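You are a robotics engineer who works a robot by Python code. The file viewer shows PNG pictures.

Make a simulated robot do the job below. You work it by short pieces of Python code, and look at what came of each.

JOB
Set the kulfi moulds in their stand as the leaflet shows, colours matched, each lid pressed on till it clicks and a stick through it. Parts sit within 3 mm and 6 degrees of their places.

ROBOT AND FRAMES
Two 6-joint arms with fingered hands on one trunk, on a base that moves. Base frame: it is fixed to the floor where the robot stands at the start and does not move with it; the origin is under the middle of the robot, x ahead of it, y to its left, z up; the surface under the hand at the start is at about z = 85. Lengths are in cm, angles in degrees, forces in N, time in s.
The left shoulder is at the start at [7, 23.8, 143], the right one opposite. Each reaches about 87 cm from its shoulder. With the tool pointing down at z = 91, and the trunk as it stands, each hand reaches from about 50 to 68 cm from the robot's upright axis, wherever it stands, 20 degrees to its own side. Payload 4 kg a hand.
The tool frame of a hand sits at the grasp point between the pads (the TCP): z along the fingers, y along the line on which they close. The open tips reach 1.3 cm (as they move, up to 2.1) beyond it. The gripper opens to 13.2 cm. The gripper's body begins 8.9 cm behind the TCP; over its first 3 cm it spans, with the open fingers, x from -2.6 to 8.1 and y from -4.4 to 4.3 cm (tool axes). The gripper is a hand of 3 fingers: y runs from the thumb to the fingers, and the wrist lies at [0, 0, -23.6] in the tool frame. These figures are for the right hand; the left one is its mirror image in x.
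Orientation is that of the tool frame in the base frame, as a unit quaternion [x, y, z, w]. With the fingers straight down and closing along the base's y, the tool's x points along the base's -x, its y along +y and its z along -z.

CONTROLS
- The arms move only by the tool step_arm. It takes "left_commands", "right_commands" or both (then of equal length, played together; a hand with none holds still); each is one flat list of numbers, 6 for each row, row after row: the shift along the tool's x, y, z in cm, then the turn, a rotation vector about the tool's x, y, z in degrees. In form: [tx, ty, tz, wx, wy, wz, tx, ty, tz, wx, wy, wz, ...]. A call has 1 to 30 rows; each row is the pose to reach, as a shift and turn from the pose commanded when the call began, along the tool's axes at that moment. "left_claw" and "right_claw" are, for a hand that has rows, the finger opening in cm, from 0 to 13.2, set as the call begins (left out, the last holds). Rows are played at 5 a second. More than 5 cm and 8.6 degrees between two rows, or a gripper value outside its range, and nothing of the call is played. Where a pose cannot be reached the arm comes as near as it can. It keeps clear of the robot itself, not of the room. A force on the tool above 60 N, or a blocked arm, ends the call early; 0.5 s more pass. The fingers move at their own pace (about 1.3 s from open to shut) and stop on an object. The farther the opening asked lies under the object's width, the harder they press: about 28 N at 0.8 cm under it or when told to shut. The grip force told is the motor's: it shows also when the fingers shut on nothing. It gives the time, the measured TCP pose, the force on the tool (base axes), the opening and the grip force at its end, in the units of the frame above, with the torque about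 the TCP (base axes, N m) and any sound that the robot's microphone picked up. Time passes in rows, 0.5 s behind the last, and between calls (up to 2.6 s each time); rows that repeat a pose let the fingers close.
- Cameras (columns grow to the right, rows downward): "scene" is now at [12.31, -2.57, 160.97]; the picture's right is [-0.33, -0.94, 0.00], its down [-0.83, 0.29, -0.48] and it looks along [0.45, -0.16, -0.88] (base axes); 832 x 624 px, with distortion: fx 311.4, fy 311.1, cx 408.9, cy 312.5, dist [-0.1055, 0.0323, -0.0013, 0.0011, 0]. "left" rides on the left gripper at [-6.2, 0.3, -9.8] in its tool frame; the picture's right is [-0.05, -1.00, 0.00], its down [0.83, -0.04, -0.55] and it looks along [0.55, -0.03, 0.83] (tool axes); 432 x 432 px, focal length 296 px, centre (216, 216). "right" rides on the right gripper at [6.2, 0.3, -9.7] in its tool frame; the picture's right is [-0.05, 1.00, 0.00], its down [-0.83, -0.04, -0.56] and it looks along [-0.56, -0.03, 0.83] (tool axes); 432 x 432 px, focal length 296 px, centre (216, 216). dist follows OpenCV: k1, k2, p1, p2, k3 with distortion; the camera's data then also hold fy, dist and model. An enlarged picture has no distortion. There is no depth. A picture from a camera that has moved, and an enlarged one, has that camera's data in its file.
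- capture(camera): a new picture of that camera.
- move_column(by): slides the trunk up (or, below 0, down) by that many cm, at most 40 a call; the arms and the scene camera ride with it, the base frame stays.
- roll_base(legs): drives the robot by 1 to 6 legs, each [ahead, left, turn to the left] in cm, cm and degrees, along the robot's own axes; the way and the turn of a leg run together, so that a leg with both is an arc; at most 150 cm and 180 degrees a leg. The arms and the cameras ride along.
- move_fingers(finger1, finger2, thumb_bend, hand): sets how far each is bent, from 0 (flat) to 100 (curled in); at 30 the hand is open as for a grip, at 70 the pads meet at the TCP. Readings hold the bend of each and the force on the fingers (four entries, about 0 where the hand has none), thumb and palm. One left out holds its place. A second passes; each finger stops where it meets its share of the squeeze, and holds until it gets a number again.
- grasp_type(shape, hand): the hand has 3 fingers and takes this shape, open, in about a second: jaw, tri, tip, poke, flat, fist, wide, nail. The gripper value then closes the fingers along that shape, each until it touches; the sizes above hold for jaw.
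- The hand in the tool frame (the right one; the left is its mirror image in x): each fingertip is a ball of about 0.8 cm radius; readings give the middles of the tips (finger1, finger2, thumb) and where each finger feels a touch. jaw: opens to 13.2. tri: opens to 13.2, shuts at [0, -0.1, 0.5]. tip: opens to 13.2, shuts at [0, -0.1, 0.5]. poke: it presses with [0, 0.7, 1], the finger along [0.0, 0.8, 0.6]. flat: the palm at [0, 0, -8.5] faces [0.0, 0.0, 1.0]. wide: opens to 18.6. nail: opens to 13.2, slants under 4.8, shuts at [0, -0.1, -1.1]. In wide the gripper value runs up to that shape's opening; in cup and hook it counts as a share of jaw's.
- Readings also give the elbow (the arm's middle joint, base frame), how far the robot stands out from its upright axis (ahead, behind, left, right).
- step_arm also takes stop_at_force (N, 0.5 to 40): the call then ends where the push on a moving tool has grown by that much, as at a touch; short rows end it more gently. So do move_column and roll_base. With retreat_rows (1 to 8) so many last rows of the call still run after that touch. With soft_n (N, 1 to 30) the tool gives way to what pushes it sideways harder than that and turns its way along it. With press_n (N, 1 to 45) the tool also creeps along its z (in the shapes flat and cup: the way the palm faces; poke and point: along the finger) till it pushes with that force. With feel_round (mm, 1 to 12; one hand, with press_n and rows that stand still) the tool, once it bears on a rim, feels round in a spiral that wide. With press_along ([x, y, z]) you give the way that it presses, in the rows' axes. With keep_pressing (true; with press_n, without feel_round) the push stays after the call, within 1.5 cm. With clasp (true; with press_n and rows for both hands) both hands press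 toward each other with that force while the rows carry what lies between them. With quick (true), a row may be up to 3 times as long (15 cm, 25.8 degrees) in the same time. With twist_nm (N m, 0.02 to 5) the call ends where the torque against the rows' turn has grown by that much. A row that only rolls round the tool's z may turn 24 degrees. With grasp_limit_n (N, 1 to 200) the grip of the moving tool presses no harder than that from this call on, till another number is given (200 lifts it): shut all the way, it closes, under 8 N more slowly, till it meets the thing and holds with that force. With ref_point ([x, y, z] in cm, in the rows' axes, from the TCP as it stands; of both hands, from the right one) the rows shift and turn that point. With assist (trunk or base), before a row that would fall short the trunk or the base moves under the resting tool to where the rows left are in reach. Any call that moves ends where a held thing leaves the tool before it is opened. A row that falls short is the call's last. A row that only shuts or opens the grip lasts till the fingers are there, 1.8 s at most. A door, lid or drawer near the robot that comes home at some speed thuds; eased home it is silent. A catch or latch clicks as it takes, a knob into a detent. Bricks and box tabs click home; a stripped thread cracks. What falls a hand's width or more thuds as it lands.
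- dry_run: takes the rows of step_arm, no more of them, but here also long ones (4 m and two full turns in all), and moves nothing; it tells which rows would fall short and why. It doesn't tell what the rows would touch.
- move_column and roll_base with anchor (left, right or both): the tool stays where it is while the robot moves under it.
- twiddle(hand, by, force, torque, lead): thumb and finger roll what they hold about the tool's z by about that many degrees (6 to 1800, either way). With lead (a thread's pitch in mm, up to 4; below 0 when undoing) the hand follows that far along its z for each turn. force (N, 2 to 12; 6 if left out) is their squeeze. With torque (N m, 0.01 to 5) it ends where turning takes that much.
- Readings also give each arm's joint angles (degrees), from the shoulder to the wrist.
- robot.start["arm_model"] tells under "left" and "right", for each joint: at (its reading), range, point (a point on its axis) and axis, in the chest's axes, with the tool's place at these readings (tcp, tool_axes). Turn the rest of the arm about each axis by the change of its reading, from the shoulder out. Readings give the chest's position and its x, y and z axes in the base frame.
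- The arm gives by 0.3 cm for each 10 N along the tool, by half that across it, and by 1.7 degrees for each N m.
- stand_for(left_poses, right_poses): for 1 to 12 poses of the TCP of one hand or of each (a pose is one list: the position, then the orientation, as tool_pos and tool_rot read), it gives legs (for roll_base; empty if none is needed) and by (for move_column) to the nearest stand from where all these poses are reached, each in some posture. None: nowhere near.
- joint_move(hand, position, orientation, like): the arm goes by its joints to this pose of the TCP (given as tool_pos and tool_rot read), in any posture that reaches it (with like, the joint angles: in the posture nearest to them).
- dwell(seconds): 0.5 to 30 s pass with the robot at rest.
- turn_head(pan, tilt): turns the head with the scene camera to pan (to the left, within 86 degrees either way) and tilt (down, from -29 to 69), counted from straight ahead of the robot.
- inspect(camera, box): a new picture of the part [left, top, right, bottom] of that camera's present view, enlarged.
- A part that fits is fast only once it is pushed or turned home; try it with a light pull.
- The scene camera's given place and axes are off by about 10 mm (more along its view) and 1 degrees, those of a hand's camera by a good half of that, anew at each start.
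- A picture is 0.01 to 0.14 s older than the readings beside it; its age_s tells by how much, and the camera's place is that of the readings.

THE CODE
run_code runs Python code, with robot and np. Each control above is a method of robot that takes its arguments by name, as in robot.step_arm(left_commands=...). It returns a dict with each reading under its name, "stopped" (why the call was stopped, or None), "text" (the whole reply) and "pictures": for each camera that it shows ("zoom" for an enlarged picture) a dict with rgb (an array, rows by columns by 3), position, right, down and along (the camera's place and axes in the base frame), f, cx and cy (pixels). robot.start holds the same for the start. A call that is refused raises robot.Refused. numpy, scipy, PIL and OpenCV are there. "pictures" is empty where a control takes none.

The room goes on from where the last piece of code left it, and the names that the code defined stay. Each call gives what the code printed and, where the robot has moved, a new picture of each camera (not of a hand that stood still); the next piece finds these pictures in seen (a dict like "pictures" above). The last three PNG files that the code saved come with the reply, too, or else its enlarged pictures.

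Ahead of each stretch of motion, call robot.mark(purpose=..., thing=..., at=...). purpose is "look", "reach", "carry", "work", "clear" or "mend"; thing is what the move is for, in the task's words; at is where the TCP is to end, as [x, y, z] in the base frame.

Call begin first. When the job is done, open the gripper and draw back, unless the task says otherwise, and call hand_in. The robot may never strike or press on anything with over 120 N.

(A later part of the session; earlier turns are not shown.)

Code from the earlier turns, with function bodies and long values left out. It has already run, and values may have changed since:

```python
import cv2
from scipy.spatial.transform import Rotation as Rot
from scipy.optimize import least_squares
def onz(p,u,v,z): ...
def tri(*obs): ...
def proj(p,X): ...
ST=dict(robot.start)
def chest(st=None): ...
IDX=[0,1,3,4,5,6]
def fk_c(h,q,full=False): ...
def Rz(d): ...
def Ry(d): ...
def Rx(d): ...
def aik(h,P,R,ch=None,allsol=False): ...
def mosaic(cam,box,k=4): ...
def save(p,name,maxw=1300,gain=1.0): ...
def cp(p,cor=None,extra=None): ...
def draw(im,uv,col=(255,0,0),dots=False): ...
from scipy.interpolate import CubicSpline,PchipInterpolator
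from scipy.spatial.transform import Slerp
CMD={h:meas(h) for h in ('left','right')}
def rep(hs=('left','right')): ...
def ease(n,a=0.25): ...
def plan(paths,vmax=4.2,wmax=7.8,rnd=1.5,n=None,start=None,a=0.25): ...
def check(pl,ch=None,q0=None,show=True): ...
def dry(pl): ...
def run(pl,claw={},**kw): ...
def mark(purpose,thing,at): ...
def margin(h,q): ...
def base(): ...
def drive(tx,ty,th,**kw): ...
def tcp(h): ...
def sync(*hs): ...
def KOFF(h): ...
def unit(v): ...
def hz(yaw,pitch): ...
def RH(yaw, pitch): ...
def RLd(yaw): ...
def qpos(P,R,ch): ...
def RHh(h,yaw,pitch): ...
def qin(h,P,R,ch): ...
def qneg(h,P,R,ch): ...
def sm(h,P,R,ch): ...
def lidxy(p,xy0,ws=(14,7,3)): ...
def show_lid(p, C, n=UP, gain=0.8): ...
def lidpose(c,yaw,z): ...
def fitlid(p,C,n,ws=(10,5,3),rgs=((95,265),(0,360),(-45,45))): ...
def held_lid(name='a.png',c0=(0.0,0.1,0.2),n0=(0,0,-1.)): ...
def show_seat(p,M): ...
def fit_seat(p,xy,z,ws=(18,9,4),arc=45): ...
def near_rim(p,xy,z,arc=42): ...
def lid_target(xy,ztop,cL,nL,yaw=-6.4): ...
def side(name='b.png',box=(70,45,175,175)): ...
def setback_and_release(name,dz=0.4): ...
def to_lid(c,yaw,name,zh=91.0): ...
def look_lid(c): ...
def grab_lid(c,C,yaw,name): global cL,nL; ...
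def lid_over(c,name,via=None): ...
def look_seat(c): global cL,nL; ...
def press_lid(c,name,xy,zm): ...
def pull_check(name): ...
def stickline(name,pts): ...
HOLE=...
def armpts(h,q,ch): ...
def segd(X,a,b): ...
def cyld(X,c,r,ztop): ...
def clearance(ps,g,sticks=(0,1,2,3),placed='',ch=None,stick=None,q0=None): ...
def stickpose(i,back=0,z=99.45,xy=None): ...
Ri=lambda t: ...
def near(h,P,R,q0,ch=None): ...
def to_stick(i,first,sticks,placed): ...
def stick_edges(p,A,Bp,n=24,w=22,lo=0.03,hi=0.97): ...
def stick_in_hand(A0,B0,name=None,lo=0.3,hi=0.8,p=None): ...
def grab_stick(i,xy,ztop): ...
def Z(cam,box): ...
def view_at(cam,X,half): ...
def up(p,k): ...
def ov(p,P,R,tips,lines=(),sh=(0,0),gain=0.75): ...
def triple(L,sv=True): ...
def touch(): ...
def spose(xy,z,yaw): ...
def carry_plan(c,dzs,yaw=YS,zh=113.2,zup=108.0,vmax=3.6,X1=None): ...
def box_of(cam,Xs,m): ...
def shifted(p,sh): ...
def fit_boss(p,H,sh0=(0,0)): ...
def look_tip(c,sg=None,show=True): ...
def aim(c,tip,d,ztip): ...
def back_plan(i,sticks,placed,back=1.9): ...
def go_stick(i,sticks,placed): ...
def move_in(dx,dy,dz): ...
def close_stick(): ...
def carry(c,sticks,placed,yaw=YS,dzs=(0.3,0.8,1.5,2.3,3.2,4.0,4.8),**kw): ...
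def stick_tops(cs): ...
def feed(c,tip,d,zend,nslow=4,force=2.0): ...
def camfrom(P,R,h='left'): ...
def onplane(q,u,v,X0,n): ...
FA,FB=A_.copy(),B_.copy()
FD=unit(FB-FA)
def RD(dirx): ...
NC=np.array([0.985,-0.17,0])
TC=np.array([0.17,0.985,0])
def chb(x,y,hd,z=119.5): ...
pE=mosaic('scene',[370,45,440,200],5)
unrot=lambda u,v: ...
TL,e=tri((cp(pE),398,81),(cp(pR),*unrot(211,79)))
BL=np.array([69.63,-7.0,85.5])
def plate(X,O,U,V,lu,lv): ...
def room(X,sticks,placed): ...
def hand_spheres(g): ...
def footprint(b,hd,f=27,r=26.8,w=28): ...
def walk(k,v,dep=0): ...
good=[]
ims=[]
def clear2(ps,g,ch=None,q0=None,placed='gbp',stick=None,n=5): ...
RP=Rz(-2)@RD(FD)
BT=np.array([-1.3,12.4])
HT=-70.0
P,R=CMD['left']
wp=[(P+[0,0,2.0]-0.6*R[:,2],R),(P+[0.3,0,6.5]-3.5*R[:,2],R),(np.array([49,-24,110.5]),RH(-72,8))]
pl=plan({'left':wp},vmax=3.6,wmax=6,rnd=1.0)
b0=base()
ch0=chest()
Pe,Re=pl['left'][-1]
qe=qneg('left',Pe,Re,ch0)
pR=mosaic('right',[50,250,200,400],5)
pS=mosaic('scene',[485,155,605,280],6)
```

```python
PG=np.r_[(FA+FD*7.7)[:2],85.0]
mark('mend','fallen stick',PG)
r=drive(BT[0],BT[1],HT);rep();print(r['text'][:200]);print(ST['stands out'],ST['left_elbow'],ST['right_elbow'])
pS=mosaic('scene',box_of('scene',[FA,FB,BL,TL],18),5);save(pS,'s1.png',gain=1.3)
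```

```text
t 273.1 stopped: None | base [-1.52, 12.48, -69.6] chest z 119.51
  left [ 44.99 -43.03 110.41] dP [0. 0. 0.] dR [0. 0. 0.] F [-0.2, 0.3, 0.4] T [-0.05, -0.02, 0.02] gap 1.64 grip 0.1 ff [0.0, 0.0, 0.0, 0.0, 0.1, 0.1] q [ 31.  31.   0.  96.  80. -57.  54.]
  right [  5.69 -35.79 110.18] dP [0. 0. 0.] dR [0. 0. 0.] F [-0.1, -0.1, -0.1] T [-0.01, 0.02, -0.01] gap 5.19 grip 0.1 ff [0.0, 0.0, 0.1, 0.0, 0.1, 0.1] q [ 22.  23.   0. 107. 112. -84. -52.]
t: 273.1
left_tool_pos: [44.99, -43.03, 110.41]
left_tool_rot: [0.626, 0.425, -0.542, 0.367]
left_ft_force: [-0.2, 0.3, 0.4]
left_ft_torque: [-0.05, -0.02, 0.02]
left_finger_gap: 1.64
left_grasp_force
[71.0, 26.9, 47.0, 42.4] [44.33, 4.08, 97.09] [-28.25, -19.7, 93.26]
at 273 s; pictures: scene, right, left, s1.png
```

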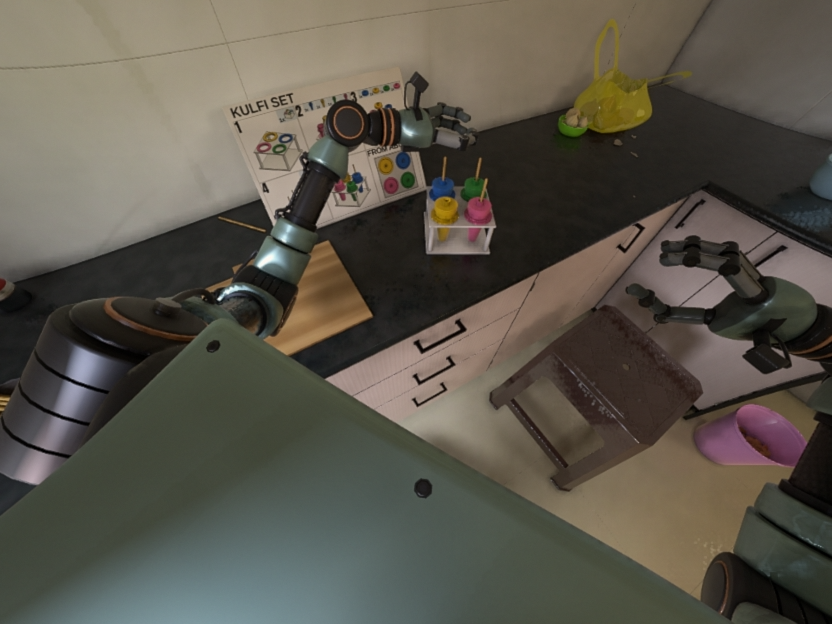

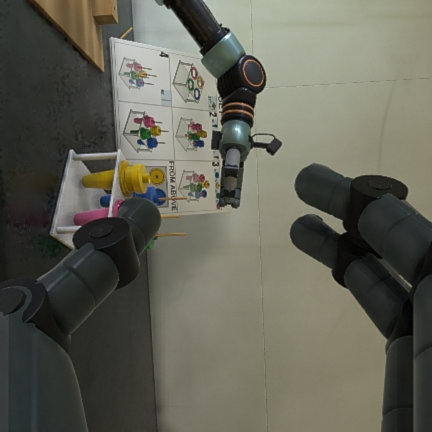

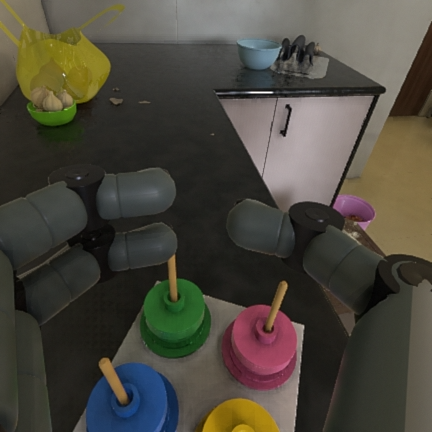

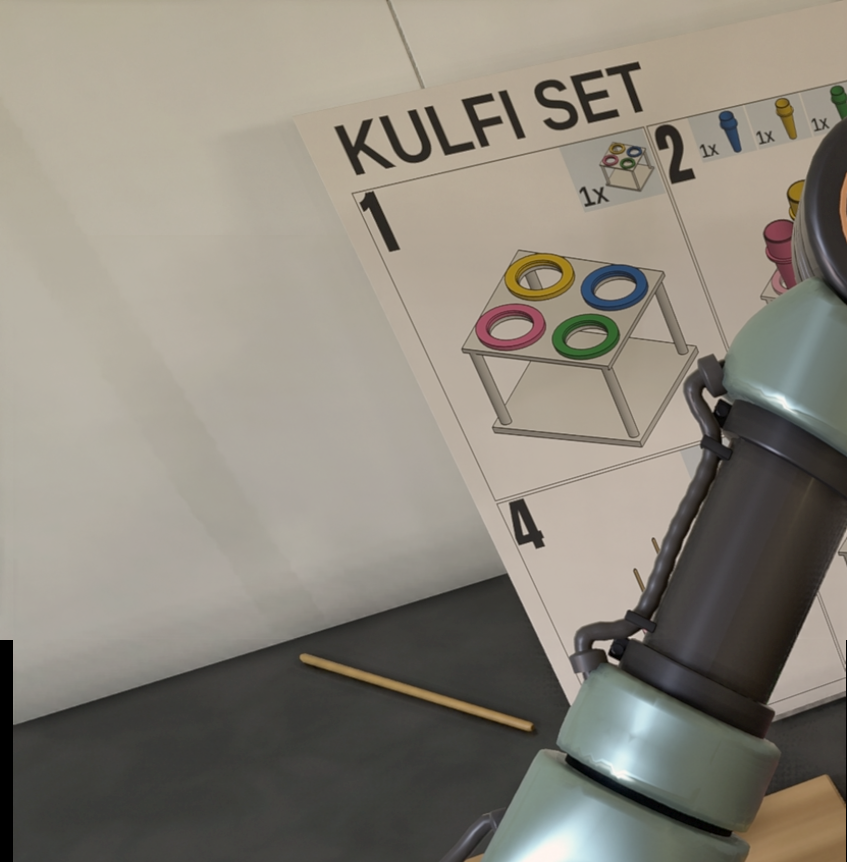

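```python
q=cp(pS);A2=onz(q,533,728,85.25);B2=onz(q,301,657,85.25);print(A2,B2,np.linalg.norm(A2-B2),np.degrees(np.arctan2(*(B2-A2)[[1,0]])))
print('TL',tri((q,293,117),(cp(pE),398,81)),'wall',onz(q,14,724,85),onz(q,506,574,85))
W_=570
TLn,e=tri((q,293,117),(cp(pE),398,81));print(np.round(proj(q,np.array([TL,BL,(TL+BL)/2]))))
sync('left');P,R=CMD['left'];ch=chest();q0=np.array(ST['left_joint angles'])
PH=np.r_[(FA+FD*7.7)[:2]+[-0.6,2.6],91.0]
q1=qneg('left',PH,RP,ch);print(q0,np.round(q1))
# joint-space line as a first guess
for s in np.linspace(0,1,9):
    qq_=q0+(q1-q0)*s;p_,r_=fk_c('left',qq_);Pw=ch[0]+ch[1]@p_;Rw=ch[1]@r_
    print(np.round(Pw,1),np.round(Rw[:,2],2),np.round(Rw[:,0],2),clear2([(Pw,Rw)],1.8,q0=qq_,n=2))
```

```text
[75.74 -5.78 85.25] [89.81  2.05 85.25] 16.099070790001207 29.07830939964881
TL (array([ 84.11,  -9.65, 111.47]), [0.0, 0.0]) wall [94.71 16.5  85.  ] [ 89.91 -10.43  85.  ]
[[296. 104.]
 [602. 775.]
 [466. 478.]]
[ 30.9  30.8   0.   96.4  79.5 -57.1  53.8] [  32.   67.    0.   50.   52. -101.  -30.]
[ 45.  -42.6 110.7] [-0.37 -0.92 -0.14] [ 0.05  0.13 -0.99] {'counter': (5.0, 0), 'stb': (5.4, 0)}
[ 50.7 -41.3 105.2] [-0.29 -0.9  -0.33] [ 0.28  0.25 -0.93] {'stb': (2.2, 0), 'counter': (6.2, 0)}
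[ 56.6 -38.4 100.3] [-0.21 -0.84 -0.51] [ 0.46  0.37 -0.8 ] {'lidb': (4.9, 0), 'stand': (5.3, 0)}
[ 62.5 -34.2  96.3] [-0.12 -0.74 -0.66] [ 0.61  0.47 -0.64] {'leaf': (3.1, 0), 'block': (7.8, 0)}
[ 68.1 -28.7  93.2] [-0.05 -0.62 -0.79] [ 0.71  0.53 -0.46] {'leaf': (-1.6, 0), 'counter': (5.9, 0)}
[ 73.  -22.1  91.1] [ 0.   -0.47 -0.88] [ 0.78  0.55 -0.29] {'leaf': (-1.5, 0), 'counter': (4.2, 0)}
[ 77.  -14.8  90.1] [ 0.03 -0.31 -0.95] [ 0.83  0.54 -0.15] {'leaf': (-3.0, 0), 'counter': (3.7, 0)}
[80.  -6.9 90.1] [ 0.03 -0.15 -0.99] [ 0.86  0.5  -0.05] {'leaf': (-0.4, 0), 'counter': (4.2, 0)}
[81.8  1.1 91.1] [-0. -0. -1.] [ 0.89  0.45 -0.  ] {'wall': (4.1, 0), 'leaf': (4.6, 0)}
at 273 s; pictures: none, as the robot has not moved
```

```python
from scipy.optimize import minimize
FA,FB=(FA+A2)/2,(FB+B2)/2;FD=unit(FB-FA);TL=np.array([83.9,-9.7,112.0])
def fkw(q,ch):
    p_,r_,pts,_=fk_c('left',q,True);return ch[0]+ch[1]@p_+KOFF('left'),ch[1]@r_,ch[0]+pts@ch[1].T
def cl_q(q,ch,S,placed='gbp',stick=None,skip=()):
    P,R,a=fkw(q,ch);X=np.vstack([P+S[:,:3]@R.T,[a[2]+(a[4]-a[2])*s for s in np.linspace(0,0.85,6)]]);r=np.r_[S[:,3],[6.5,6,5.5,5,5,5]]
    if stick is not None:X=np.vstack([X,P+np.linspace(stick[0],stick[1],9)@R.T]);r=np.r_[r,[0.25]*9]
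    d=room(X,(),placed);d['counter']=np.hypot(np.maximum(0,32.06-X@NC),X[:,2]-85.9)
    return {k_:(v-r).min() for k_,v in d.items() if k_ not in skip}
def optpath(q0,q1,ch,g,want,stick=None,n=17):
    S=hand_spheres(g);ss=np.linspace(0,1,n);Bm=np.c_[np.sin(np.pi*ss),np.sin(2*np.pi*ss),np.sin(3*np.pi*ss)]
    def Q(z):
        c=np.zeros((3,7));c[:,IDX]=z.reshape(3,6);return q0+(q1-q0)*ss[:,None]+Bm@c
    def res(z):
        qs=Q(z);r=[z*np.repeat([0.03,0.06,0.1],6)]
        Ps=np.array([fkw(q_,ch)[0] for q_ in qs]);r.append(0.5*np.diff(Ps,2,axis=0).ravel())
        for s,q_ in zip(ss[1:-1],qs[1:-1]):
            c=np.array(list(cl_q(q_,ch,S,stick=stick).values()));r.append(2*np.maximum(0,want(s)-c));r.append([0.5*max(0,10-margin('left',q_)),0.5*max(0,q_[1]-70),0.5*max(0,q_[5]+25)])
        return np.concatenate(r)
    z=least_squares(res,np.zeros(18),diff_step=None,max_nfev=25).x;return Q(z)
PH=np.r_[(FA+FD*7.7)[:2]+[-0.3,2.0],90.0];q1=qneg('left',PH,RP,ch)
qs=optpath(q0,q1,ch,1.8,lambda s:np.interp(s,[0,0.15,0.7,1],[4,6,6,3]))
S=hand_spheres(1.8)
for q_ in qs:
    Pw,Rw,_=fkw(q_,ch);c=cl_q(q_,ch,S);k_=min(c,key=c.get);print(np.round(q_).astype(int),np.round(Pw,1),np.round(Rw[:,2],2),k_,round(c[k_],1))
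```

```text
[ 31  31   0  96  80 -57  54] [ 45.1 -42.9 110.5] [-0.37 -0.92 -0.14] counter 5.0
[ 31  38   0  91  77 -60  49] [ 52.5 -41.2 106.8] [-0.25 -0.92 -0.31] stb 3.5
[ 32  43   0  87  74 -63  43] [ 58.6 -39.  104.8] [-0.14 -0.9  -0.42] stb 6.4
[ 33  45   0  84  72 -65  38] [ 61.9 -37.5 104.3] [-0.08 -0.87 -0.48] leaf 6.5
[ 35  45   0  84  71 -67  33] [ 62.2 -37.6 104.8] [-0.08 -0.86 -0.5 ] leaf 6.9
[ 37  42   0  84  71 -69  27] [ 60.1 -38.8 105.8] [-0.13 -0.87 -0.48] block 7.9
[ 39  39   0  85  71 -72  21] [ 57.3 -39.9 106.8] [-0.19 -0.86 -0.47] stb 6.2
[ 40  38   0  85  70 -75  16] [ 55.5 -40.1 106.7] [-0.23 -0.84 -0.49] stb 5.4
[ 40  39   0  84  69 -80  10] [ 56.3 -38.7 105. ] [-0.23 -0.79 -0.56] stb 6.6
[ 39  43   0  81  68 -85   4] [ 60.2 -35.  101.7] [-0.18 -0.71 -0.68] block 8.3
[ 38  49   0  76  66 -90  -1] [ 66.4 -28.4  98.2] [-0.1  -0.57 -0.81] leaf 3.0
[ 36  57   0  70  63 -95  -7] [ 73.  -19.6  95.9] [-0.02 -0.4  -0.92] leaf -1.1
[ 34  64   0  64  60 -99 -12] [ 78.2 -10.4  95.3] [ 0.04 -0.22 -0.97] leaf -1.3
[  33   68    0   58   57 -102  -17] [81.3 -3.2 95.3] [ 0.05 -0.09 -0.99] leaf 1.8
[  33   70    0   53   54 -103  -22] [82.6  0.8 94.6] [ 0.05 -0.02 -1.  ] wall 3.1
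[  34   68    0   50   51 -102  -27] [82.8  1.5 92.7] [ 0.02  0.   -1.  ] wall 3.1
[  35   64    0   47   48 -101  -32] [82.2  0.1 89.9] [-0. -0. -1.] leaf 3.3
at 273 s; pictures: none, as the robot has not moved
```

```python
def pose_q(ps,q0,ch):
    out=[];q_=q0
    for P_,R_ in ps:
        q_=near('left',np.array(P_)-KOFF('left'),R_,q_,ch)
        if q_ is None:return None
        out.append(q_)
    return np.array(out)
sl_=Slerp([0,1],Rot.from_matrix([R,RP]));Ri=lambda t:sl_(t).as_matrix()
rng=np.random.default_rng(1);best=[]
S=hand_spheres(1.8)
def build(z):
    W1=np.array(z[0:3]);W2=np.array(z[3:6]);W3=np.array(z[6:9]);t1,t2,t3=z[9:12]
    return [(W+23.63*Ri(t)[:,2],Ri(t)) for W,t in ((W1,t1),(W2,t2),(W3,t3))]+[(PH,RP)]
def score(z):
    z=np.r_[z[:9],np.clip(z[9:],0,1)];pl=plan({'left':build(z)},vmax=4.0,wmax=7.5,rnd=2.0,n=16);qs=pose_q(pl['left'],q0,ch)
    if qs is None:return -99,None
    cs=[min(v+(3 if i>=14 else 0) for k_,v in cl_q(q_,ch,S).items()) for i,q_ in enumerate(qs)]
    m=min(margin('left',q_) for q_ in qs);L=np.abs(np.diff(np.vstack([q0,qs]),axis=0)).sum()
    return min(min(cs),5)+0.3*min(m,10)-0.012*L-0.1*max(0,qs[:,1].max()-72),(round(min(cs),1),round(m,1),round(L),round(qs[:,1].max()))
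z=np.array([56,-17,119,63,-7,119,74,1,117,0.3,0.7,0.95]);sb,ib=score(z);print(sb,ib)
for it in range(260):
    zn=z+rng.normal(size=12)*np.r_[[1.6]*9,[0.06]*3]*(rng.random(12)<0.5);zn[9:]=np.clip(zn[9:],0,1);s_,i_=score(zn)
    if s_>sb:z,sb,ib=zn,s_,i_
print(sb,ib,np.round(z,2));ZB1=z.copy()
pl=plan({'left':build(z)},vmax=3.6,wmax=7,rnd=2.0);print(check(pl));qs=pose_q(pl['left'],q0,ch)
for (P_,R_),q_ in zip(pl['left'],qs):
    c=cl_q(q_,ch,S);k_=min(c,key=c.get);print(np.round(q_).astype(int),np.round(P_,1),np.round(R_[:,2],2),k_,round(c[k_],1))
dry(pl)
```

```text
-99 None
-99 None [ 56.   -17.   119.    63.    -7.   119.    74.     1.   117.     0.3    0.7    0.95]
left unreachable [ 55.71 -17.34  98.68]
False
Traceback (most recent call last):
  File "code135", line 26, in <module>
    for (P_,R_),q_ in zip(pl['left'],qs):
                      ~~~^^^^^^^^^^^^^^^
TypeError: 'NoneType' object is not iterable
at 273 s; pictures: none, as the robot has not moved
```

```python
for zw in (112,120,128):
    print('z',zw)
    for y in (6,0,-6,-12,-18,-24):
        row=[]
        for x in range(54,88,4):
            s_=aik('left',np.array([x,y,zw-23.63]),np.array([0,0,-1.]),ch)
            row.append('   .     ' if not s_ else '%3d/%2d/%3d'%(s_[0][0],s_[0][1],s_[0][5]))
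        print('%4d'%y,' '.join('%10s'%r_ for r_ in row))
print(list(range(54,88,4)))
```

```text
z 112
   6     .          .          .          .          .          .          .       11/75/ 90  54/62/ 91
   0     .          .          .          .          .          .       12/72/ 93  34/63/ 98     .     
  -6     .          .          .       -8/85/ 81   7/71/ 95  20/64/101  33/58/102  52/53/ 97     .     
 -12  10/55/110  12/57/108  15/56/108  21/55/108  28/53/108  36/50/106  49/47/102     .          .     
 -18  23/36/121  26/39/118  30/41/115  35/41/113  41/41/109  51/40/104     .          .          .     
 -24  34/25/122  37/28/119  41/30/115  47/32/110  55/32/104     .          .          .          .     
z 120
   6     .          .          .          .          .          .          .       18/80/ 99  61/65/102
   0     .          .          .          .          .          .       20/77/103  44/65/108     .     
  -6     .          .          .          .       15/76/104  29/66/111  42/60/112  60/54/107     .     
 -12  20/58/120  22/60/118  25/59/118  30/57/118  37/54/118  45/51/116  57/48/111     .          .     
 -18  33/38/132  35/40/129  39/42/126  43/42/123  50/42/119  58/41/113  76/39/101     .          .     
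 -24  42/26/132  45/29/128  49/31/124  54/32/120  62/33/113  78/33/100     .          .          .     
z 128
   6     .          .          .          .          .          .          .       45/74/116  88/62/105
   0     .          .          .          .          .          .       41/71/119  62/62/118     .     
  -6     .          .          .       22/81/112  34/70/121  45/63/124  57/57/122  76/52/113     .     
 -12  36/54/135  37/56/133  40/56/132  44/54/131  50/52/129  58/50/126  70/47/118     .          .     
 -18  46/36/143  48/39/140  51/40/136  55/41/132  61/41/127  70/40/120     .          .          .     
 -24  53/25/141  56/28/137  60/30/133  65/31/127  73/32/120     .          .          .          .     
[54, 58, 62, 66, 70, 74, 78, 82, 86]
at 273 s; pictures: none, as the robot has not moved
```

```python
def optpath(q0,q1,ch,g,want,vias=(),stick=None,n=19,nb=4,j2max=76,extra=None,nfev=30):
    S=hand_spheres(g);ss=np.linspace(0,1,n);Bm=np.stack([np.sin((k+1)*np.pi*ss) for k in range(nb)],1);lin=q0+(q1-q0)*ss[:,None]
    def Q(z):
        c=np.zeros((nb,7));c[:,IDX]=z.reshape(nb,6);return lin+Bm@c
    kn=[0]+[s for s,_ in vias]+[1];G_=PchipInterpolator(kn,np.array([q0]+[q_ for _,q_ in vias]+[q1]))(ss);z0=np.linalg.lstsq(Bm,(G_-lin)[:,IDX],rcond=None)[0].ravel()
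    def res(z):
        qs=Q(z);r=[z*np.repeat([0.03,0.06,0.1,0.15][:nb],6)]
        F=[fkw(q_,ch) for q_ in qs];Ps=np.array([f_[0] for f_ in F]);r.append(0.4*np.diff(Ps,2,axis=0).ravel());r.append(0.12*np.diff(Ps,axis=0).ravel())
        for s,q_,f_ in zip(ss[1:-1],qs[1:-1],F[1:-1]):
            c=np.array(list(cl_q(q_,ch,S,stick=stick).values()));r.append(2*np.maximum(0,want(s)-c));r.append([0.8*max(0,7-margin('left',q_)),0.6*max(0,q_[1]-j2max),0.5*max(0,q_[5]+25)])
            if extra:r.append(extra(s,q_,f_))
        return np.concatenate(r)
    z=least_squares(res,z0,max_nfev=nfev).x;return Q(np.array(z)),(lambda t:q0+(q1-q0)*t[:,None]+np.stack([np.sin((k+1)*np.pi*t) for k in range(nb)],1)@np.insert(z.reshape(nb,6),2,0,axis=1))
def qW(W,Rm):return qneg('left',np.array(W)+23.63*Rm[:,2],Rm,ch)
v1=qW([62,-13,114],Rx(-10)@RP@Rz(0));v2=qW([73,-4.5,117],Rx(16)@RP);print(v1,v2)
qs,fq=optpath(q0,q1,ch,1.8,lambda s:np.interp(s,[0,0.15,0.7,1],[4,5,4.5,3]),vias=((0.42,v1),(0.72,v2)))
for q_ in qs:
    Pw,Rw,a=fkw(q_,ch);c=cl_q(q_,ch,S);k_=min(c,key=c.get);print(np.round(q_).astype(int),np.round(Pw,1),np.round(Rw[:,2],2),np.round(a[4]),k_,round(c[k_],1))
```

```text
[  20.08   55.66    0.     94.74   59.96 -103.1    11.76] [  12.65   76.29    0.     78.59   64.97 -113.2    -7.16]
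[ 31  31   0  96  80 -57  54] [ 45.1 -42.9 110.5] [-0.37 -0.92 -0.14] [ 54. -21. 114.] counter 5.0
[ 26  39   0  99  87 -56  54] [ 46.8 -39.5 108.8] [-0.38 -0.91 -0.19] [ 56. -18. 114.] stb 4.4
[ 22  47   0 100  94 -56  55] [ 47.9 -36.3 107.4] [-0.39 -0.88 -0.26] [ 57. -15. 114.] stb 5.9
[ 18  54   0 101 101 -57  56] [ 49.1 -33.3 106.2] [-0.42 -0.85 -0.33] [ 59. -13. 114.] stb 8.4
[ 16  61   0  99 108 -60  57] [ 50.5 -30.4 105.2] [-0.45 -0.8  -0.41] [ 61. -11. 115.] holder 10.2
[ 13  67   0  96 116 -64  58] [ 52.  -27.2 104.2] [-0.49 -0.73 -0.47] [ 64. -10. 116.] holder 9.9
[ 11  72   0  91 124 -71  58] [ 53.4 -23.7 103.4] [-0.57 -0.66 -0.5 ] [ 67.  -8. 115.] holder 10.2
[  8  74   0  84 133 -79  58] [ 54.6 -20.1 103. ] [-0.66 -0.59 -0.47] [ 70.  -6. 114.] leaf 7.6
[  5  76   0  77 142 -87  58] [ 55.8 -16.3 102.8] [-0.74 -0.55 -0.38] [ 73.  -3. 112.] leaf 4.9
[  2  76   0  69 149 -95  57] [ 57.5 -12.8 102.6] [-0.8  -0.53 -0.28] [ 76.   0. 109.] leaf 4.6
[  -1   76    0   62  154 -102   56] [ 59.5  -9.5 102.1] [-0.81 -0.54 -0.21] [ 79.   4. 107.] leaf 5.9
[  -1   76    0   56  154 -106   54] [ 61.6  -6.8 101.3] [-0.8  -0.56 -0.21] [ 80.   7. 106.] leaf 4.5
[   0   77    0   50  149 -108   51] [63.8 -4.8 99.9] [-0.77 -0.57 -0.28] [ 82.   9. 107.] leaf 4.2
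[   3   77    0   47  139 -109   46] [66.2 -3.2 98.2] [-0.71 -0.56 -0.42] [ 83.  10. 108.] leaf 4.1
[   8   77    0   45  125 -108   38] [68.9 -1.9 96. ] [-0.63 -0.52 -0.58] [ 84.  11. 110.] leaf 4.0
[  15   76    0   44  108 -106   26] [72.  -0.6 93.5] [-0.51 -0.43 -0.75] [ 84.  10. 111.] wall 3.7
[  21   73    0   44   89 -104   10] [75.3  0.4 91.2] [-0.36 -0.3  -0.88] [ 84.   8. 112.] wall 3.5
[  28   69    0   45   69 -102  -10] [78.7  0.7 89.7] [-0.19 -0.15 -0.97] [ 83.   5. 113.] wall 3.5
[  35   64    0   47   48 -101  -32] [82.2  0.1 89.9] [-0. -0. -1.] [ 82.   0. 114.] leaf 3.3
at 273 s; pictures: none, as the robot has not moved
```

```python
qsA,fqA=qs,fq
def show_q(qs,g=1.8,stick=None):
    S=hand_spheres(g)
    for q_ in qs:
        Pw,Rw,a=fkw(q_,ch);c=cl_q(q_,ch,S,stick=stick);k_=min(c,key=c.get);print(np.round(q_).astype(int),np.round(Pw,1),np.round(Rw[:,2],2),np.round(Rw[:,0],2),k_,round(c[k_],1))
    print('travel',np.round(np.abs(np.diff(qs,axis=0)).sum(0)))
v1=qW([61,-12,117],Rx(-10)@RP);v2=qW([74,-2.5,118],Rx(12)@Ry(-5)@RP);print(v1,v2)
qs,fq=optpath(q0,q1,ch,1.8,lambda s:np.interp(s,[0,0.15,0.7,1],[3,3.2,3.0,3]),vias=((0.42,v1),(0.72,v2)),j2max=78,extra=lambda s,q_,f_:[0.3*max(0,q_[4]-88)])
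show_q(qs)
```

```text
[  19.62   60.61    0.     99.03   65.81 -104.08   15.93] None
Traceback (most recent call last):
  File "code138", line 8, in <module>
    qs,fq=optpath(q0,q1,ch,1.8,lambda s:np.interp(s,[0,0.15,0.7,1],[3,3.2,3.0,3]),vias=((0.42,v1),(0.72,v2)),j2max=78,extra=lambda s,q_,f_:[0.3*max(0,q_[4]-88)])
          ~~~~~~~^^^^^^^^^^^^^^^^^^^^^^^^^^^^^^^^^^^^^^^^^^^^^^^^^^^^^^^^^^^^^^^^^^^^^^^^^^^^^^^^^^^^^^^^^^^^^^^^^^^^^^^^^^^^^^^^^^^^^^^^^^^^^^^^^^^^^^^^^^^^^^^^
  File "code137", line 5, in optpath
    kn=[0]+[s for s,_ in vias]+[1];G_=PchipInterpolator(kn,np.array([q0]+[q_ for _,q_ in vias]+[q1]))(ss);z0=np.linalg.lstsq(Bm,(G_-lin)[:,IDX],rcond=None)[0].ravel()
                                                           ~~~~~~~~^^^^^^^^^^^^^^^^^^^^^^^^^^^^^^^^^
ValueError: setting an array element with a sequence. The requested array has an inhomogeneous shape after 1 dimensions. The detected shape was (4,) + inhomogeneous part.
at 273 s; pictures: none, as the robot has not moved
```

```python
v2=np.array([15,76,0,72,55,-108,-10.])
qs,fq=optpath(q0,q1,ch,1.8,lambda s:np.interp(s,[0,0.15,0.7,1],[3,3.2,3.0,3]),vias=((0.42,v1),(0.72,v2)),j2max=78,extra=lambda s,q_,f_:[0.3*max(0,q_[4]-88)])
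show_q(qs);qsB,fqB=qs,fq
print(np.round(np.abs(np.diff(qsA,axis=0)).sum(0)))
```

```text
[ 31  31   0  96  80 -57  54] [ 45.1 -42.9 110.5] [-0.37 -0.92 -0.14] [ 0.05  0.13 -0.99] counter 5.0
[ 31  35   0  97  78 -66  49] [ 46.6 -40.4 107.3] [-0.37 -0.87 -0.32] [ 0.24  0.24 -0.94] stb 3.2
[ 30  40   0  98  76 -74  44] [ 48.4 -37.3 104.8] [-0.34 -0.81 -0.48] [ 0.42  0.33 -0.85] stb 4.2
[ 30  44   0  99  75 -81  39] [ 50.3 -34.  103.2] [-0.29 -0.73 -0.62] [ 0.58  0.38 -0.72] stb 6.5
[ 29  48   0 101  73 -88  33] [ 52.3 -30.5 102.1] [-0.21 -0.64 -0.74] [ 0.73  0.4  -0.56] block 8.8
[ 28  53   0 104  71 -94  28] [ 54.5 -26.7 101.3] [-0.12 -0.54 -0.83] [ 0.83  0.4  -0.38] block 10.5
[ 26  58   0 105  70 -98  22] [ 56.9 -22.5 100.4] [-0.03 -0.42 -0.91] [ 0.9   0.39 -0.21] block 12.7
[  23   64    0  105   70 -102   18] [ 59.6 -17.8  99.3] [ 0.04 -0.28 -0.96] [ 0.92  0.38 -0.07] block 10.9
[  19   70    0  103   70 -106   14] [ 62.6 -12.9  98.2] [ 0.1  -0.12 -0.99] [0.92 0.38 0.04] block 8.5
[  15   75    0   99   70 -108   10] [65.9 -8.  97.4] [ 0.12  0.04 -0.99] [0.91 0.4  0.12] leaf 5.7
[  12   79    0   93   69 -109    7] [69.3 -3.6 96.9] [ 0.12  0.16 -0.98] [0.88 0.43 0.18] leaf 2.8
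[  10   80    0   86   67 -109    2] [72.7  0.1 96.3] [ 0.11  0.25 -0.96] [0.85 0.47 0.22] leaf 1.5
[  10   80    0   79   63 -109   -2] [75.8  3.1 95.3] [ 0.1   0.29 -0.95] [0.83 0.51 0.24] leaf 3.1
[  12   77    0   72   58 -107   -8] [78.3  5.1 93.7] [ 0.09  0.29 -0.95] [0.82 0.52 0.24] leaf 5.8
[  16   74    0   65   53 -105  -13] [80.   5.8 91.8] [ 0.08  0.27 -0.96] [0.82 0.53 0.22] leaf 5.0
[  20   70    0   60   50 -104  -19] [81.1  5.4 90.2] [ 0.07  0.23 -0.97] [0.84 0.52 0.18] counter 4.0
[  25   67    0   55   48 -102  -24] [81.7  4.  89.4] [ 0.05  0.17 -0.98] [0.86 0.5  0.13] counter 3.3
[  30   66    0   51   47 -101  -28] [82.   2.1 89.3] [ 0.03  0.09 -1.  ] [0.88 0.48 0.07] counter 3.4
[  35   64    0   47   48 -101  -32] [82.2  0.1 89.9] [-0. -0. -1.] [ 0.89  0.45 -0.  ] leaf 3.3
travel [46. 66.  0. 67. 34. 61. 86.]
[ 69.  59.   0.  65. 180.  63.  95.]
at 273 s; pictures: none, as the robot has not moved
```

```python
S=hand_spheres(1.8)
def ex(s,q_,f_):return [0.3*max(0,q_[4]-92),5*max(0,2.9-cl_q(q_,ch,S)['leaf']),1.0*max(0,q_[1]-79)]
qs,fq=optpath(q0,q1,ch,1.8,lambda s:np.interp(s,[0,0.15,0.7,1],[3,3.2,3.0,3]),vias=[(s,qsB[i]) for s,i in ((4/18,4),(8/18,8),(11/18,11),(14/18,14))],j2max=79,extra=ex,n=29,nfev=25)
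show_q(qs);qsC,fqC=qs,fq
```

```text
[ 31  31   0  96  80 -57  54] [ 45.1 -42.9 110.5] [-0.37 -0.92 -0.14] [ 0.05  0.13 -0.99] counter 5.0
[ 31  33   0  97  78 -63  51] [ 46.  -41.4 108.4] [-0.37 -0.89 -0.26] [ 0.17  0.21 -0.96] stb 3.7
[ 31  36   0  97  77 -69  48] [ 47.  -39.7 106.6] [-0.36 -0.85 -0.37] [ 0.29  0.27 -0.92] stb 3.1
[ 31  39   0  97  76 -74  45] [ 48.2 -37.7 105.2] [-0.34 -0.81 -0.47] [ 0.41  0.33 -0.85] stb 4.0
[ 31  42   0  98  75 -79  41] [ 49.6 -35.7 104.2] [-0.31 -0.77 -0.57] [ 0.52  0.36 -0.77] stb 5.5
[ 31  45   0 100  73 -83  38] [ 51.  -33.6 103.7] [-0.26 -0.72 -0.64] [ 0.63  0.38 -0.68] stb 7.2
[ 31  48   0 101  72 -87  34] [ 52.4 -31.3 103.4] [-0.21 -0.67 -0.71] [ 0.72  0.39 -0.57] block 8.7
[ 30  51   0 103  71 -90  30] [ 53.8 -28.9 103.1] [-0.15 -0.62 -0.77] [ 0.8   0.39 -0.46] block 9.8
[ 29  55   0 104  71 -93  26] [ 55.1 -26.4 102.6] [-0.09 -0.55 -0.83] [ 0.86  0.38 -0.35] block 11.2
[ 27  59   0 106  71 -96  23] [ 56.4 -23.6 101.8] [-0.04 -0.48 -0.88] [ 0.9   0.37 -0.24] block 12.8
[ 24  63   0 106  72 -99  20] [ 57.6 -20.5 100.6] [-0.   -0.38 -0.92] [ 0.92  0.36 -0.15] holder 12.3
[  21   67    0  106   73 -101   18] [ 58.8 -17.2  99.1] [ 0.02 -0.27 -0.96] [ 0.93  0.36 -0.08] block 10.5
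[  17   70    0  105   74 -103   16] [ 60.1 -13.6  97.6] [ 0.04 -0.14 -0.99] [ 0.93  0.36 -0.02] block 8.1
[  13   74    0  103   75 -106   14] [ 61.4 -10.   96.2] [ 0.03 -0.02 -1.  ] [0.93 0.37 0.03] block 6.4
[  10   77    0  100   76 -107   13] [63.  -6.6 95. ] [ 0.03  0.1  -0.99] [0.92 0.4  0.06] block 5.2
[   7   79    0   97   76 -109   11] [64.8 -3.5 94. ] [ 0.01  0.2  -0.98] [0.9  0.43 0.1 ] block 3.9
[   5   80    0   92   75 -110    9] [66.8 -0.8 93.3] [-0.    0.27 -0.96] [0.88 0.46 0.13] leaf 2.9
[   3   80    0   87   73 -110    7] [69.   1.5 92.7] [-0.01  0.31 -0.95] [0.85 0.5  0.15] block 2.3
[   4   80    0   82   70 -109    4] [71.4  3.4 92.2] [-0.01  0.33 -0.94] [0.83 0.53 0.17] leaf 2.9
[   5   79    0   77   67 -109    0] [73.8  4.8 91.6] [-0.    0.33 -0.94] [0.82 0.55 0.19] leaf 4.6
[   8   77    0   72   63 -107   -4] [76.   5.7 91. ] [ 0.01  0.32 -0.95] [0.81 0.56 0.2 ] counter 4.4
[  11   75    0   67   58 -106   -8] [78.   6.2 90.3] [ 0.03  0.29 -0.96] [0.8  0.56 0.2 ] counter 3.9
[  15   72    0   63   54 -104  -13] [79.6  6.1 89.8] [ 0.05  0.27 -0.96] [0.81 0.55 0.19] counter 3.5
[  19   70    0   59   51 -103  -17] [80.8  5.6 89.3] [ 0.06  0.23 -0.97] [0.82 0.54 0.18] counter 3.1
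[  23   68    0   56   49 -102  -21] [81.7  4.7 89.1] [ 0.06  0.19 -0.98] [0.84 0.52 0.15] counter 2.9
[  26   67    0   54   47 -101  -24] [82.2  3.6 89. ] [ 0.06  0.15 -0.99] [0.85 0.51 0.12] counter 3.0
[  30   66    0   51   47 -101  -27] [82.4  2.5 89.2] [ 0.04  0.1  -0.99] [0.87 0.49 0.09] counter 3.3
[  33   65    0   49   47 -101  -30] [82.3  1.3 89.5] [ 0.02  0.05 -1.  ] [0.88 0.47 0.04] leaf 3.6
[  35   64    0   47   48 -101  -32] [82.2  0.1 89.9] [-0. -0. -1.] [ 0.89  0.45 -0.  ] leaf 3.3
travel [60. 65.  0. 69. 43. 62. 86.]
at 273 s; pictures: none, as the robot has not moved
```

```python
def rows_from_q(fq,n,Pend,Rend,a=0.22):
    t=np.linspace(0,1,400);F=[fkw(q_,ch)[:2] for q_ in fq(t)];P0,R0=CMD['left']
    dP0,dP1=P0-F[0][0],Pend-F[-1][0];r0=Rot.from_matrix(R0@F[0][1].T).as_rotvec();r1=Rot.from_matrix(Rend@F[-1][1].T).as_rotvec()
    Ps=np.array([f_[0]+dP0*(1-s)+dP1*s for f_,s in zip(F,t)]);Rs=[Rot.from_rotvec(r0*(1-s)+r1*s).as_matrix()@f_[1] for f_,s in zip(F,t)]
    ang=np.degrees([Rot.from_matrix(Rs[i].T@Rs[i+1]).magnitude() for i in range(399)]);c=np.r_[0,np.cumsum(np.hypot(np.linalg.norm(np.diff(Ps,axis=0),axis=1)/4,ang/7.5))]
    idx=np.round(np.interp(ease(n,a)[0]*c[-1],c,np.arange(400))).astype(int);ps=[(Ps[i],Rs[i]) for i in idx];ps[-1]=(np.array(Pend),Rend)
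    al=[CMD['left']]+ps;print('max step',round(max(np.linalg.norm(al[i+1][0]-al[i][0]) for i in range(n)),1),round(max(np.degrees(Rot.from_matrix(al[i][1].T@al[i+1][1]).magnitude()) for i in range(n)),1))
    return {'left':ps}
sync('left');pl=rows_from_q(fqC,30,PH,RP);ok=check(pl);r=dry(pl);print(clear2(pl['left'],1.8))
assert ok and 'every row' in r['text']
mark('mend','fallen stick',PG);run(pl);rep(['left'])
pL=mosaic('left',[0,0,432,432],2);save(pL,'l1.png',gain=1.3)
P,R=tcp('left');pS=mosaic('scene',box_of('scene',[FA,FB,BL,P+[0,0,25]],18),5);save(pS,'s1.png',gain=1.3)
```

```text
max step 4.2 7.5
left 30 rows; margin 4.8 min [   4.   31.    0.   47.   47. -110.  -32.] max [ 35.  80.   0. 106.  79. -59.  53.] step 9.1
every row is in reach
left fingertips at the last pose, as now bent (base frame): [[81.7, -2.1, 91.0], [83.9, -1.0, 91.0], [81.2, 1.6, 91.1]]
{'block': (2.4, 21), 'leaf': (2.4, 21), 'counter': (3.0, 25), 'stb': (3.1, 4), 'wall': (3.6, 29)}
t 279.9 stopped: None | base [-1.5, 12.49, -69.7] chest z 119.5
  left [82.   -0.15 89.75] dP [-0.18 -0.17 -0.25] dR [ 0.14 -0.08 -0.06] F [0.7, 0.0, 0.8] T [0.0, -0.01, 0.01] gap 1.64 grip 0.0 ff [0.1, 0.0, 0.1, 0.0, 0.1, 0.0] q [  35.   64.    0.   48.   49. -100.  -32.]
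  >> left joints allow a turn about the tool's z of: [140.0, -200.0]
at 280 s; pictures: scene, left, l1.png, s1.png
```

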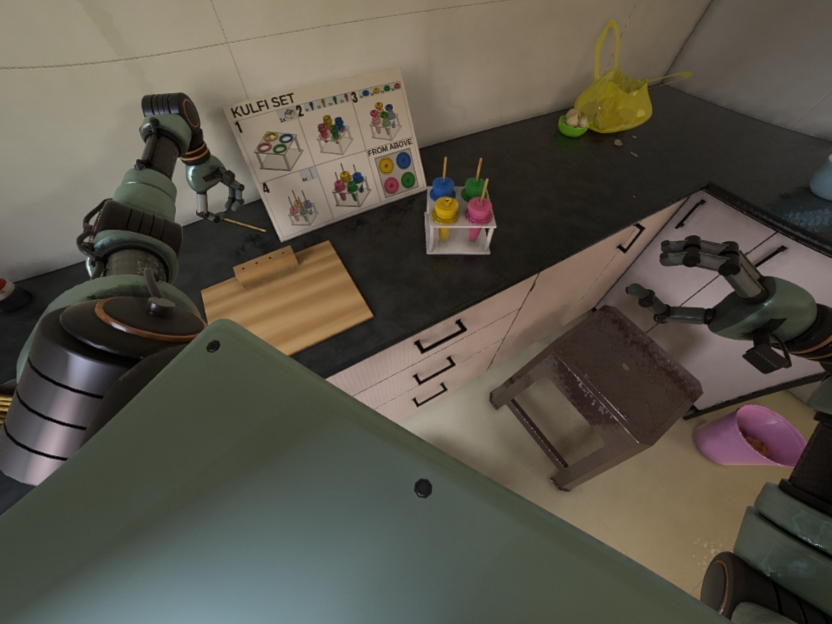

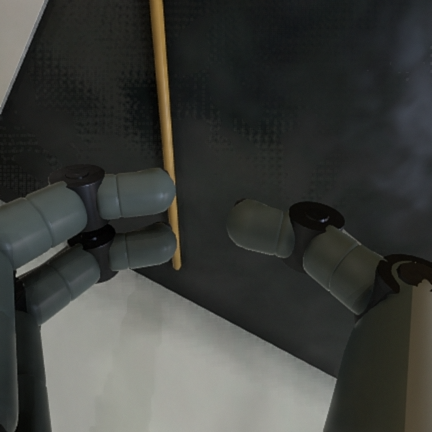

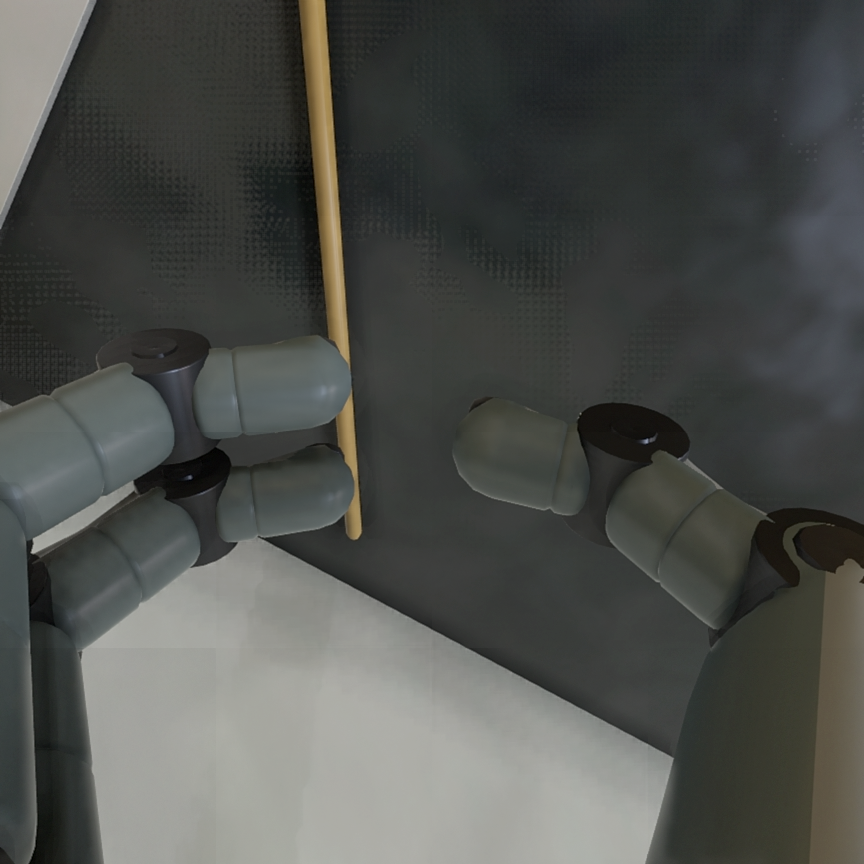

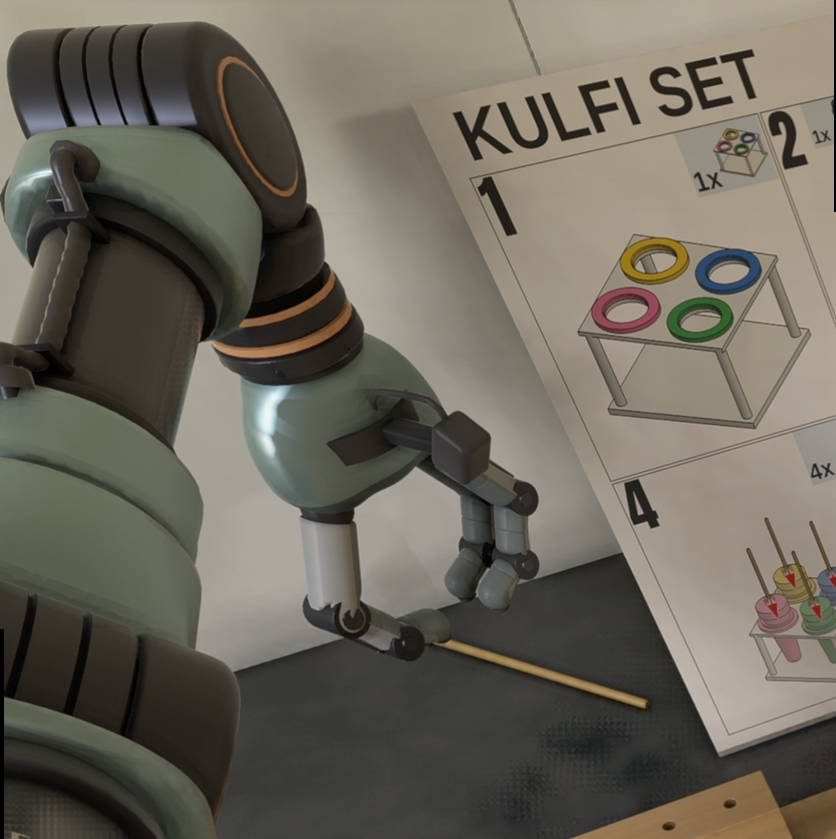

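```python
P,R=tcp('left');q=cp(pL);qs_=cp(pS)
print('cam housing px',np.round(proj(qs_,P+R@np.array([-6.9,0.3,-10.8]))),'tips px',np.round(proj(qs_,P+np.array(ST['left_fingertips'])@R.T)).tolist(),'edge px',np.round(proj(qs_,np.array([TL,BL]))).tolist())
E=stick_edges(pL,FA+FD*2.6,FA+FD*8.5,n=12,w=20,lo=0,hi=1);X=np.array([onz(q,u,v,85.25) for u,v in E[:,:2]]);print(np.round(E[:,3],2))
Xe=onz(q,354,537,85.25);X=np.vstack([X,Xe]);print('far end',Xe)
c0=X.mean(0);u_=np.linalg.svd(X-c0)[2][0];u_*=np.sign(u_[0]);print('dir',np.degrees(np.arctan2(u_[1],u_[0])),'res',np.round(np.cross(X-c0,u_)[:,2],2))
FB2=c0+u_*((Xe-c0)@u_);FA2=FB2-16.0*u_;FD2=u_;print(FA2,FB2,'offset to scene est',np.cross(FD,(FA2+8*u_)-FA)[2])
print('foot edge',onz(q,97,0,85.4),onz(q,0,232,85.4),'wall',onz(q,258,537,85),onz(q,672,757,85))
for s in (6,6.5,7,7.7):
    for mis in (0,-2):
        Rg=Rz(mis)@RD(FD2);Pg=np.r_[(FA2+FD2*s)[:2],85.0];print(s,mis,clear2([(Pg,Rg)],1.7,n=3))
```

```text
cam housing px [[466. 467.]] tips px [[493.0, 594.0], [458.0, 582.0], [429.0, 624.0]] edge px [[407.0, 91.0], [714.0, 752.0]]
[1.06 1.05 1.04 1.05 1.06 1.06 1.06 1.04 1.05 1.05 1.03 1.04]
far end [89.94  2.1  85.25]
dir 29.148614560217066 res [-0. -0. -0. -0.  0. -0.  0.  0.  0. -0.  0.  0. -0.]
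[75.97 -5.69 85.25] [89.94  2.1  85.25] offset to scene est -0.07567074938683005
foot edge [79.34 -8.59 85.4 ] [85.04 -9.56 85.4 ] wall [91.79 -0.65 85.  ] [95.59 21.58 85.  ]
6 0 {'leaf': (-0.5, 0), 'foot': (1.3, 0), 'counter': (1.6, 0)}
6 -2 {'leaf': (-0.3, 0), 'foot': (1.3, 0), 'counter': (1.6, 0)}
6.5 0 {'leaf': (-0.2, 0), 'foot': (1.6, 0), 'counter': (1.6, 0)}
6.5 -2 {'leaf': (-0.0, 0), 'foot': (1.5, 0), 'counter': (1.6, 0)}
7 0 {'leaf': (0.2, 0), 'counter': (1.6, 0), 'foot': (1.9, 0)}
7 -2 {'leaf': (0.3, 0), 'counter': (1.6, 0), 'foot': (1.8, 0)}
7.7 0 {'leaf': (0.7, 0), 'counter': (1.6, 0), 'foot': (2.3, 0)}
7.7 -2 {'leaf': (0.8, 0), 'counter': (1.6, 0), 'foot': (2.2, 0)}
at 280 s; pictures: none, as the robot has not moved
```

```python
sync('left');P,R=CMD['left'];RG=RD(FD2);SS=7.0
PG=np.r_[(FA2+FD2*SS)[:2],85.45]-RG@np.array([0,-0.05,0])
wp=[(np.r_[PG[:2]+[0,0.15],87.6],RG),(PG,RG)]
pl=plan({'left':wp},vmax=0.55,wmax=2,rnd=0.8);print(check(pl),clear2(pl['left'],1.7,n=3));r=dry(pl)
assert 'every row' in r['text']
mark('mend','fallen stick',np.r_[PG[:2],84.9]);run(pl,stop_at_force=3);rep(['left']);print(ST['left_fingertips'])
P,R=tcp('left');tips=np.array(ST['left_fingertips'])
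pL=mosaic('left',[110,60,310,380],4);X=P+R@np.array([0,-0.05,0]);X[2]=85.25;save(ov(pL,P,R,tips,[(X-5*R[:,0],X+9*R[:,0])]),'l1.png')
pS=mosaic('scene',box_of('scene',[FA,FB,BL,P+[0,0,18]],14),6);save(pS,'s1.png',gain=1.3)
```

```text
left 12 rows; margin 14.4 min [  35.   58.    0.   41.   41. -101.  -32.] max [ 40.  64.   0.  47.  48. -96. -31.] step 1.1
True {'leaf': (0.1, 11), 'counter': (1.1, 8), 'foot': (2.1, 11)}
every row is in reach
left fingertips at the last pose, as now bent (base frame): [[81.8, -4.3, 86.6], [83.9, -3.2, 86.6], [81.2, -0.7, 86.7]]
t 282.7 stopped: None | base [-1.5, 12.49, -69.7] chest z 119.5
  left [82.15 -2.21 85.59] dP [0.04 0.12 0.14] dR [-0.03  0.11 -0.19] F [0.1, 0.0, 0.4] T [-0.03, -0.01, -0.01] gap 1.64 grip 0.1 ff [0.0, 0.0, 0.0, 0.0, 0.0, 0.1] q [ 40.  58.   0.  40.  41. -96. -32.]
  >> left joints allow a turn about the tool's z of: [140.0, -200.0]
[[-1.22, 1.63, -1.07], [1.22, 1.69, -1.09], [-0.02, -1.75, -1.18]]
at 283 s; pictures: scene, left, l1.png, s1.png
```

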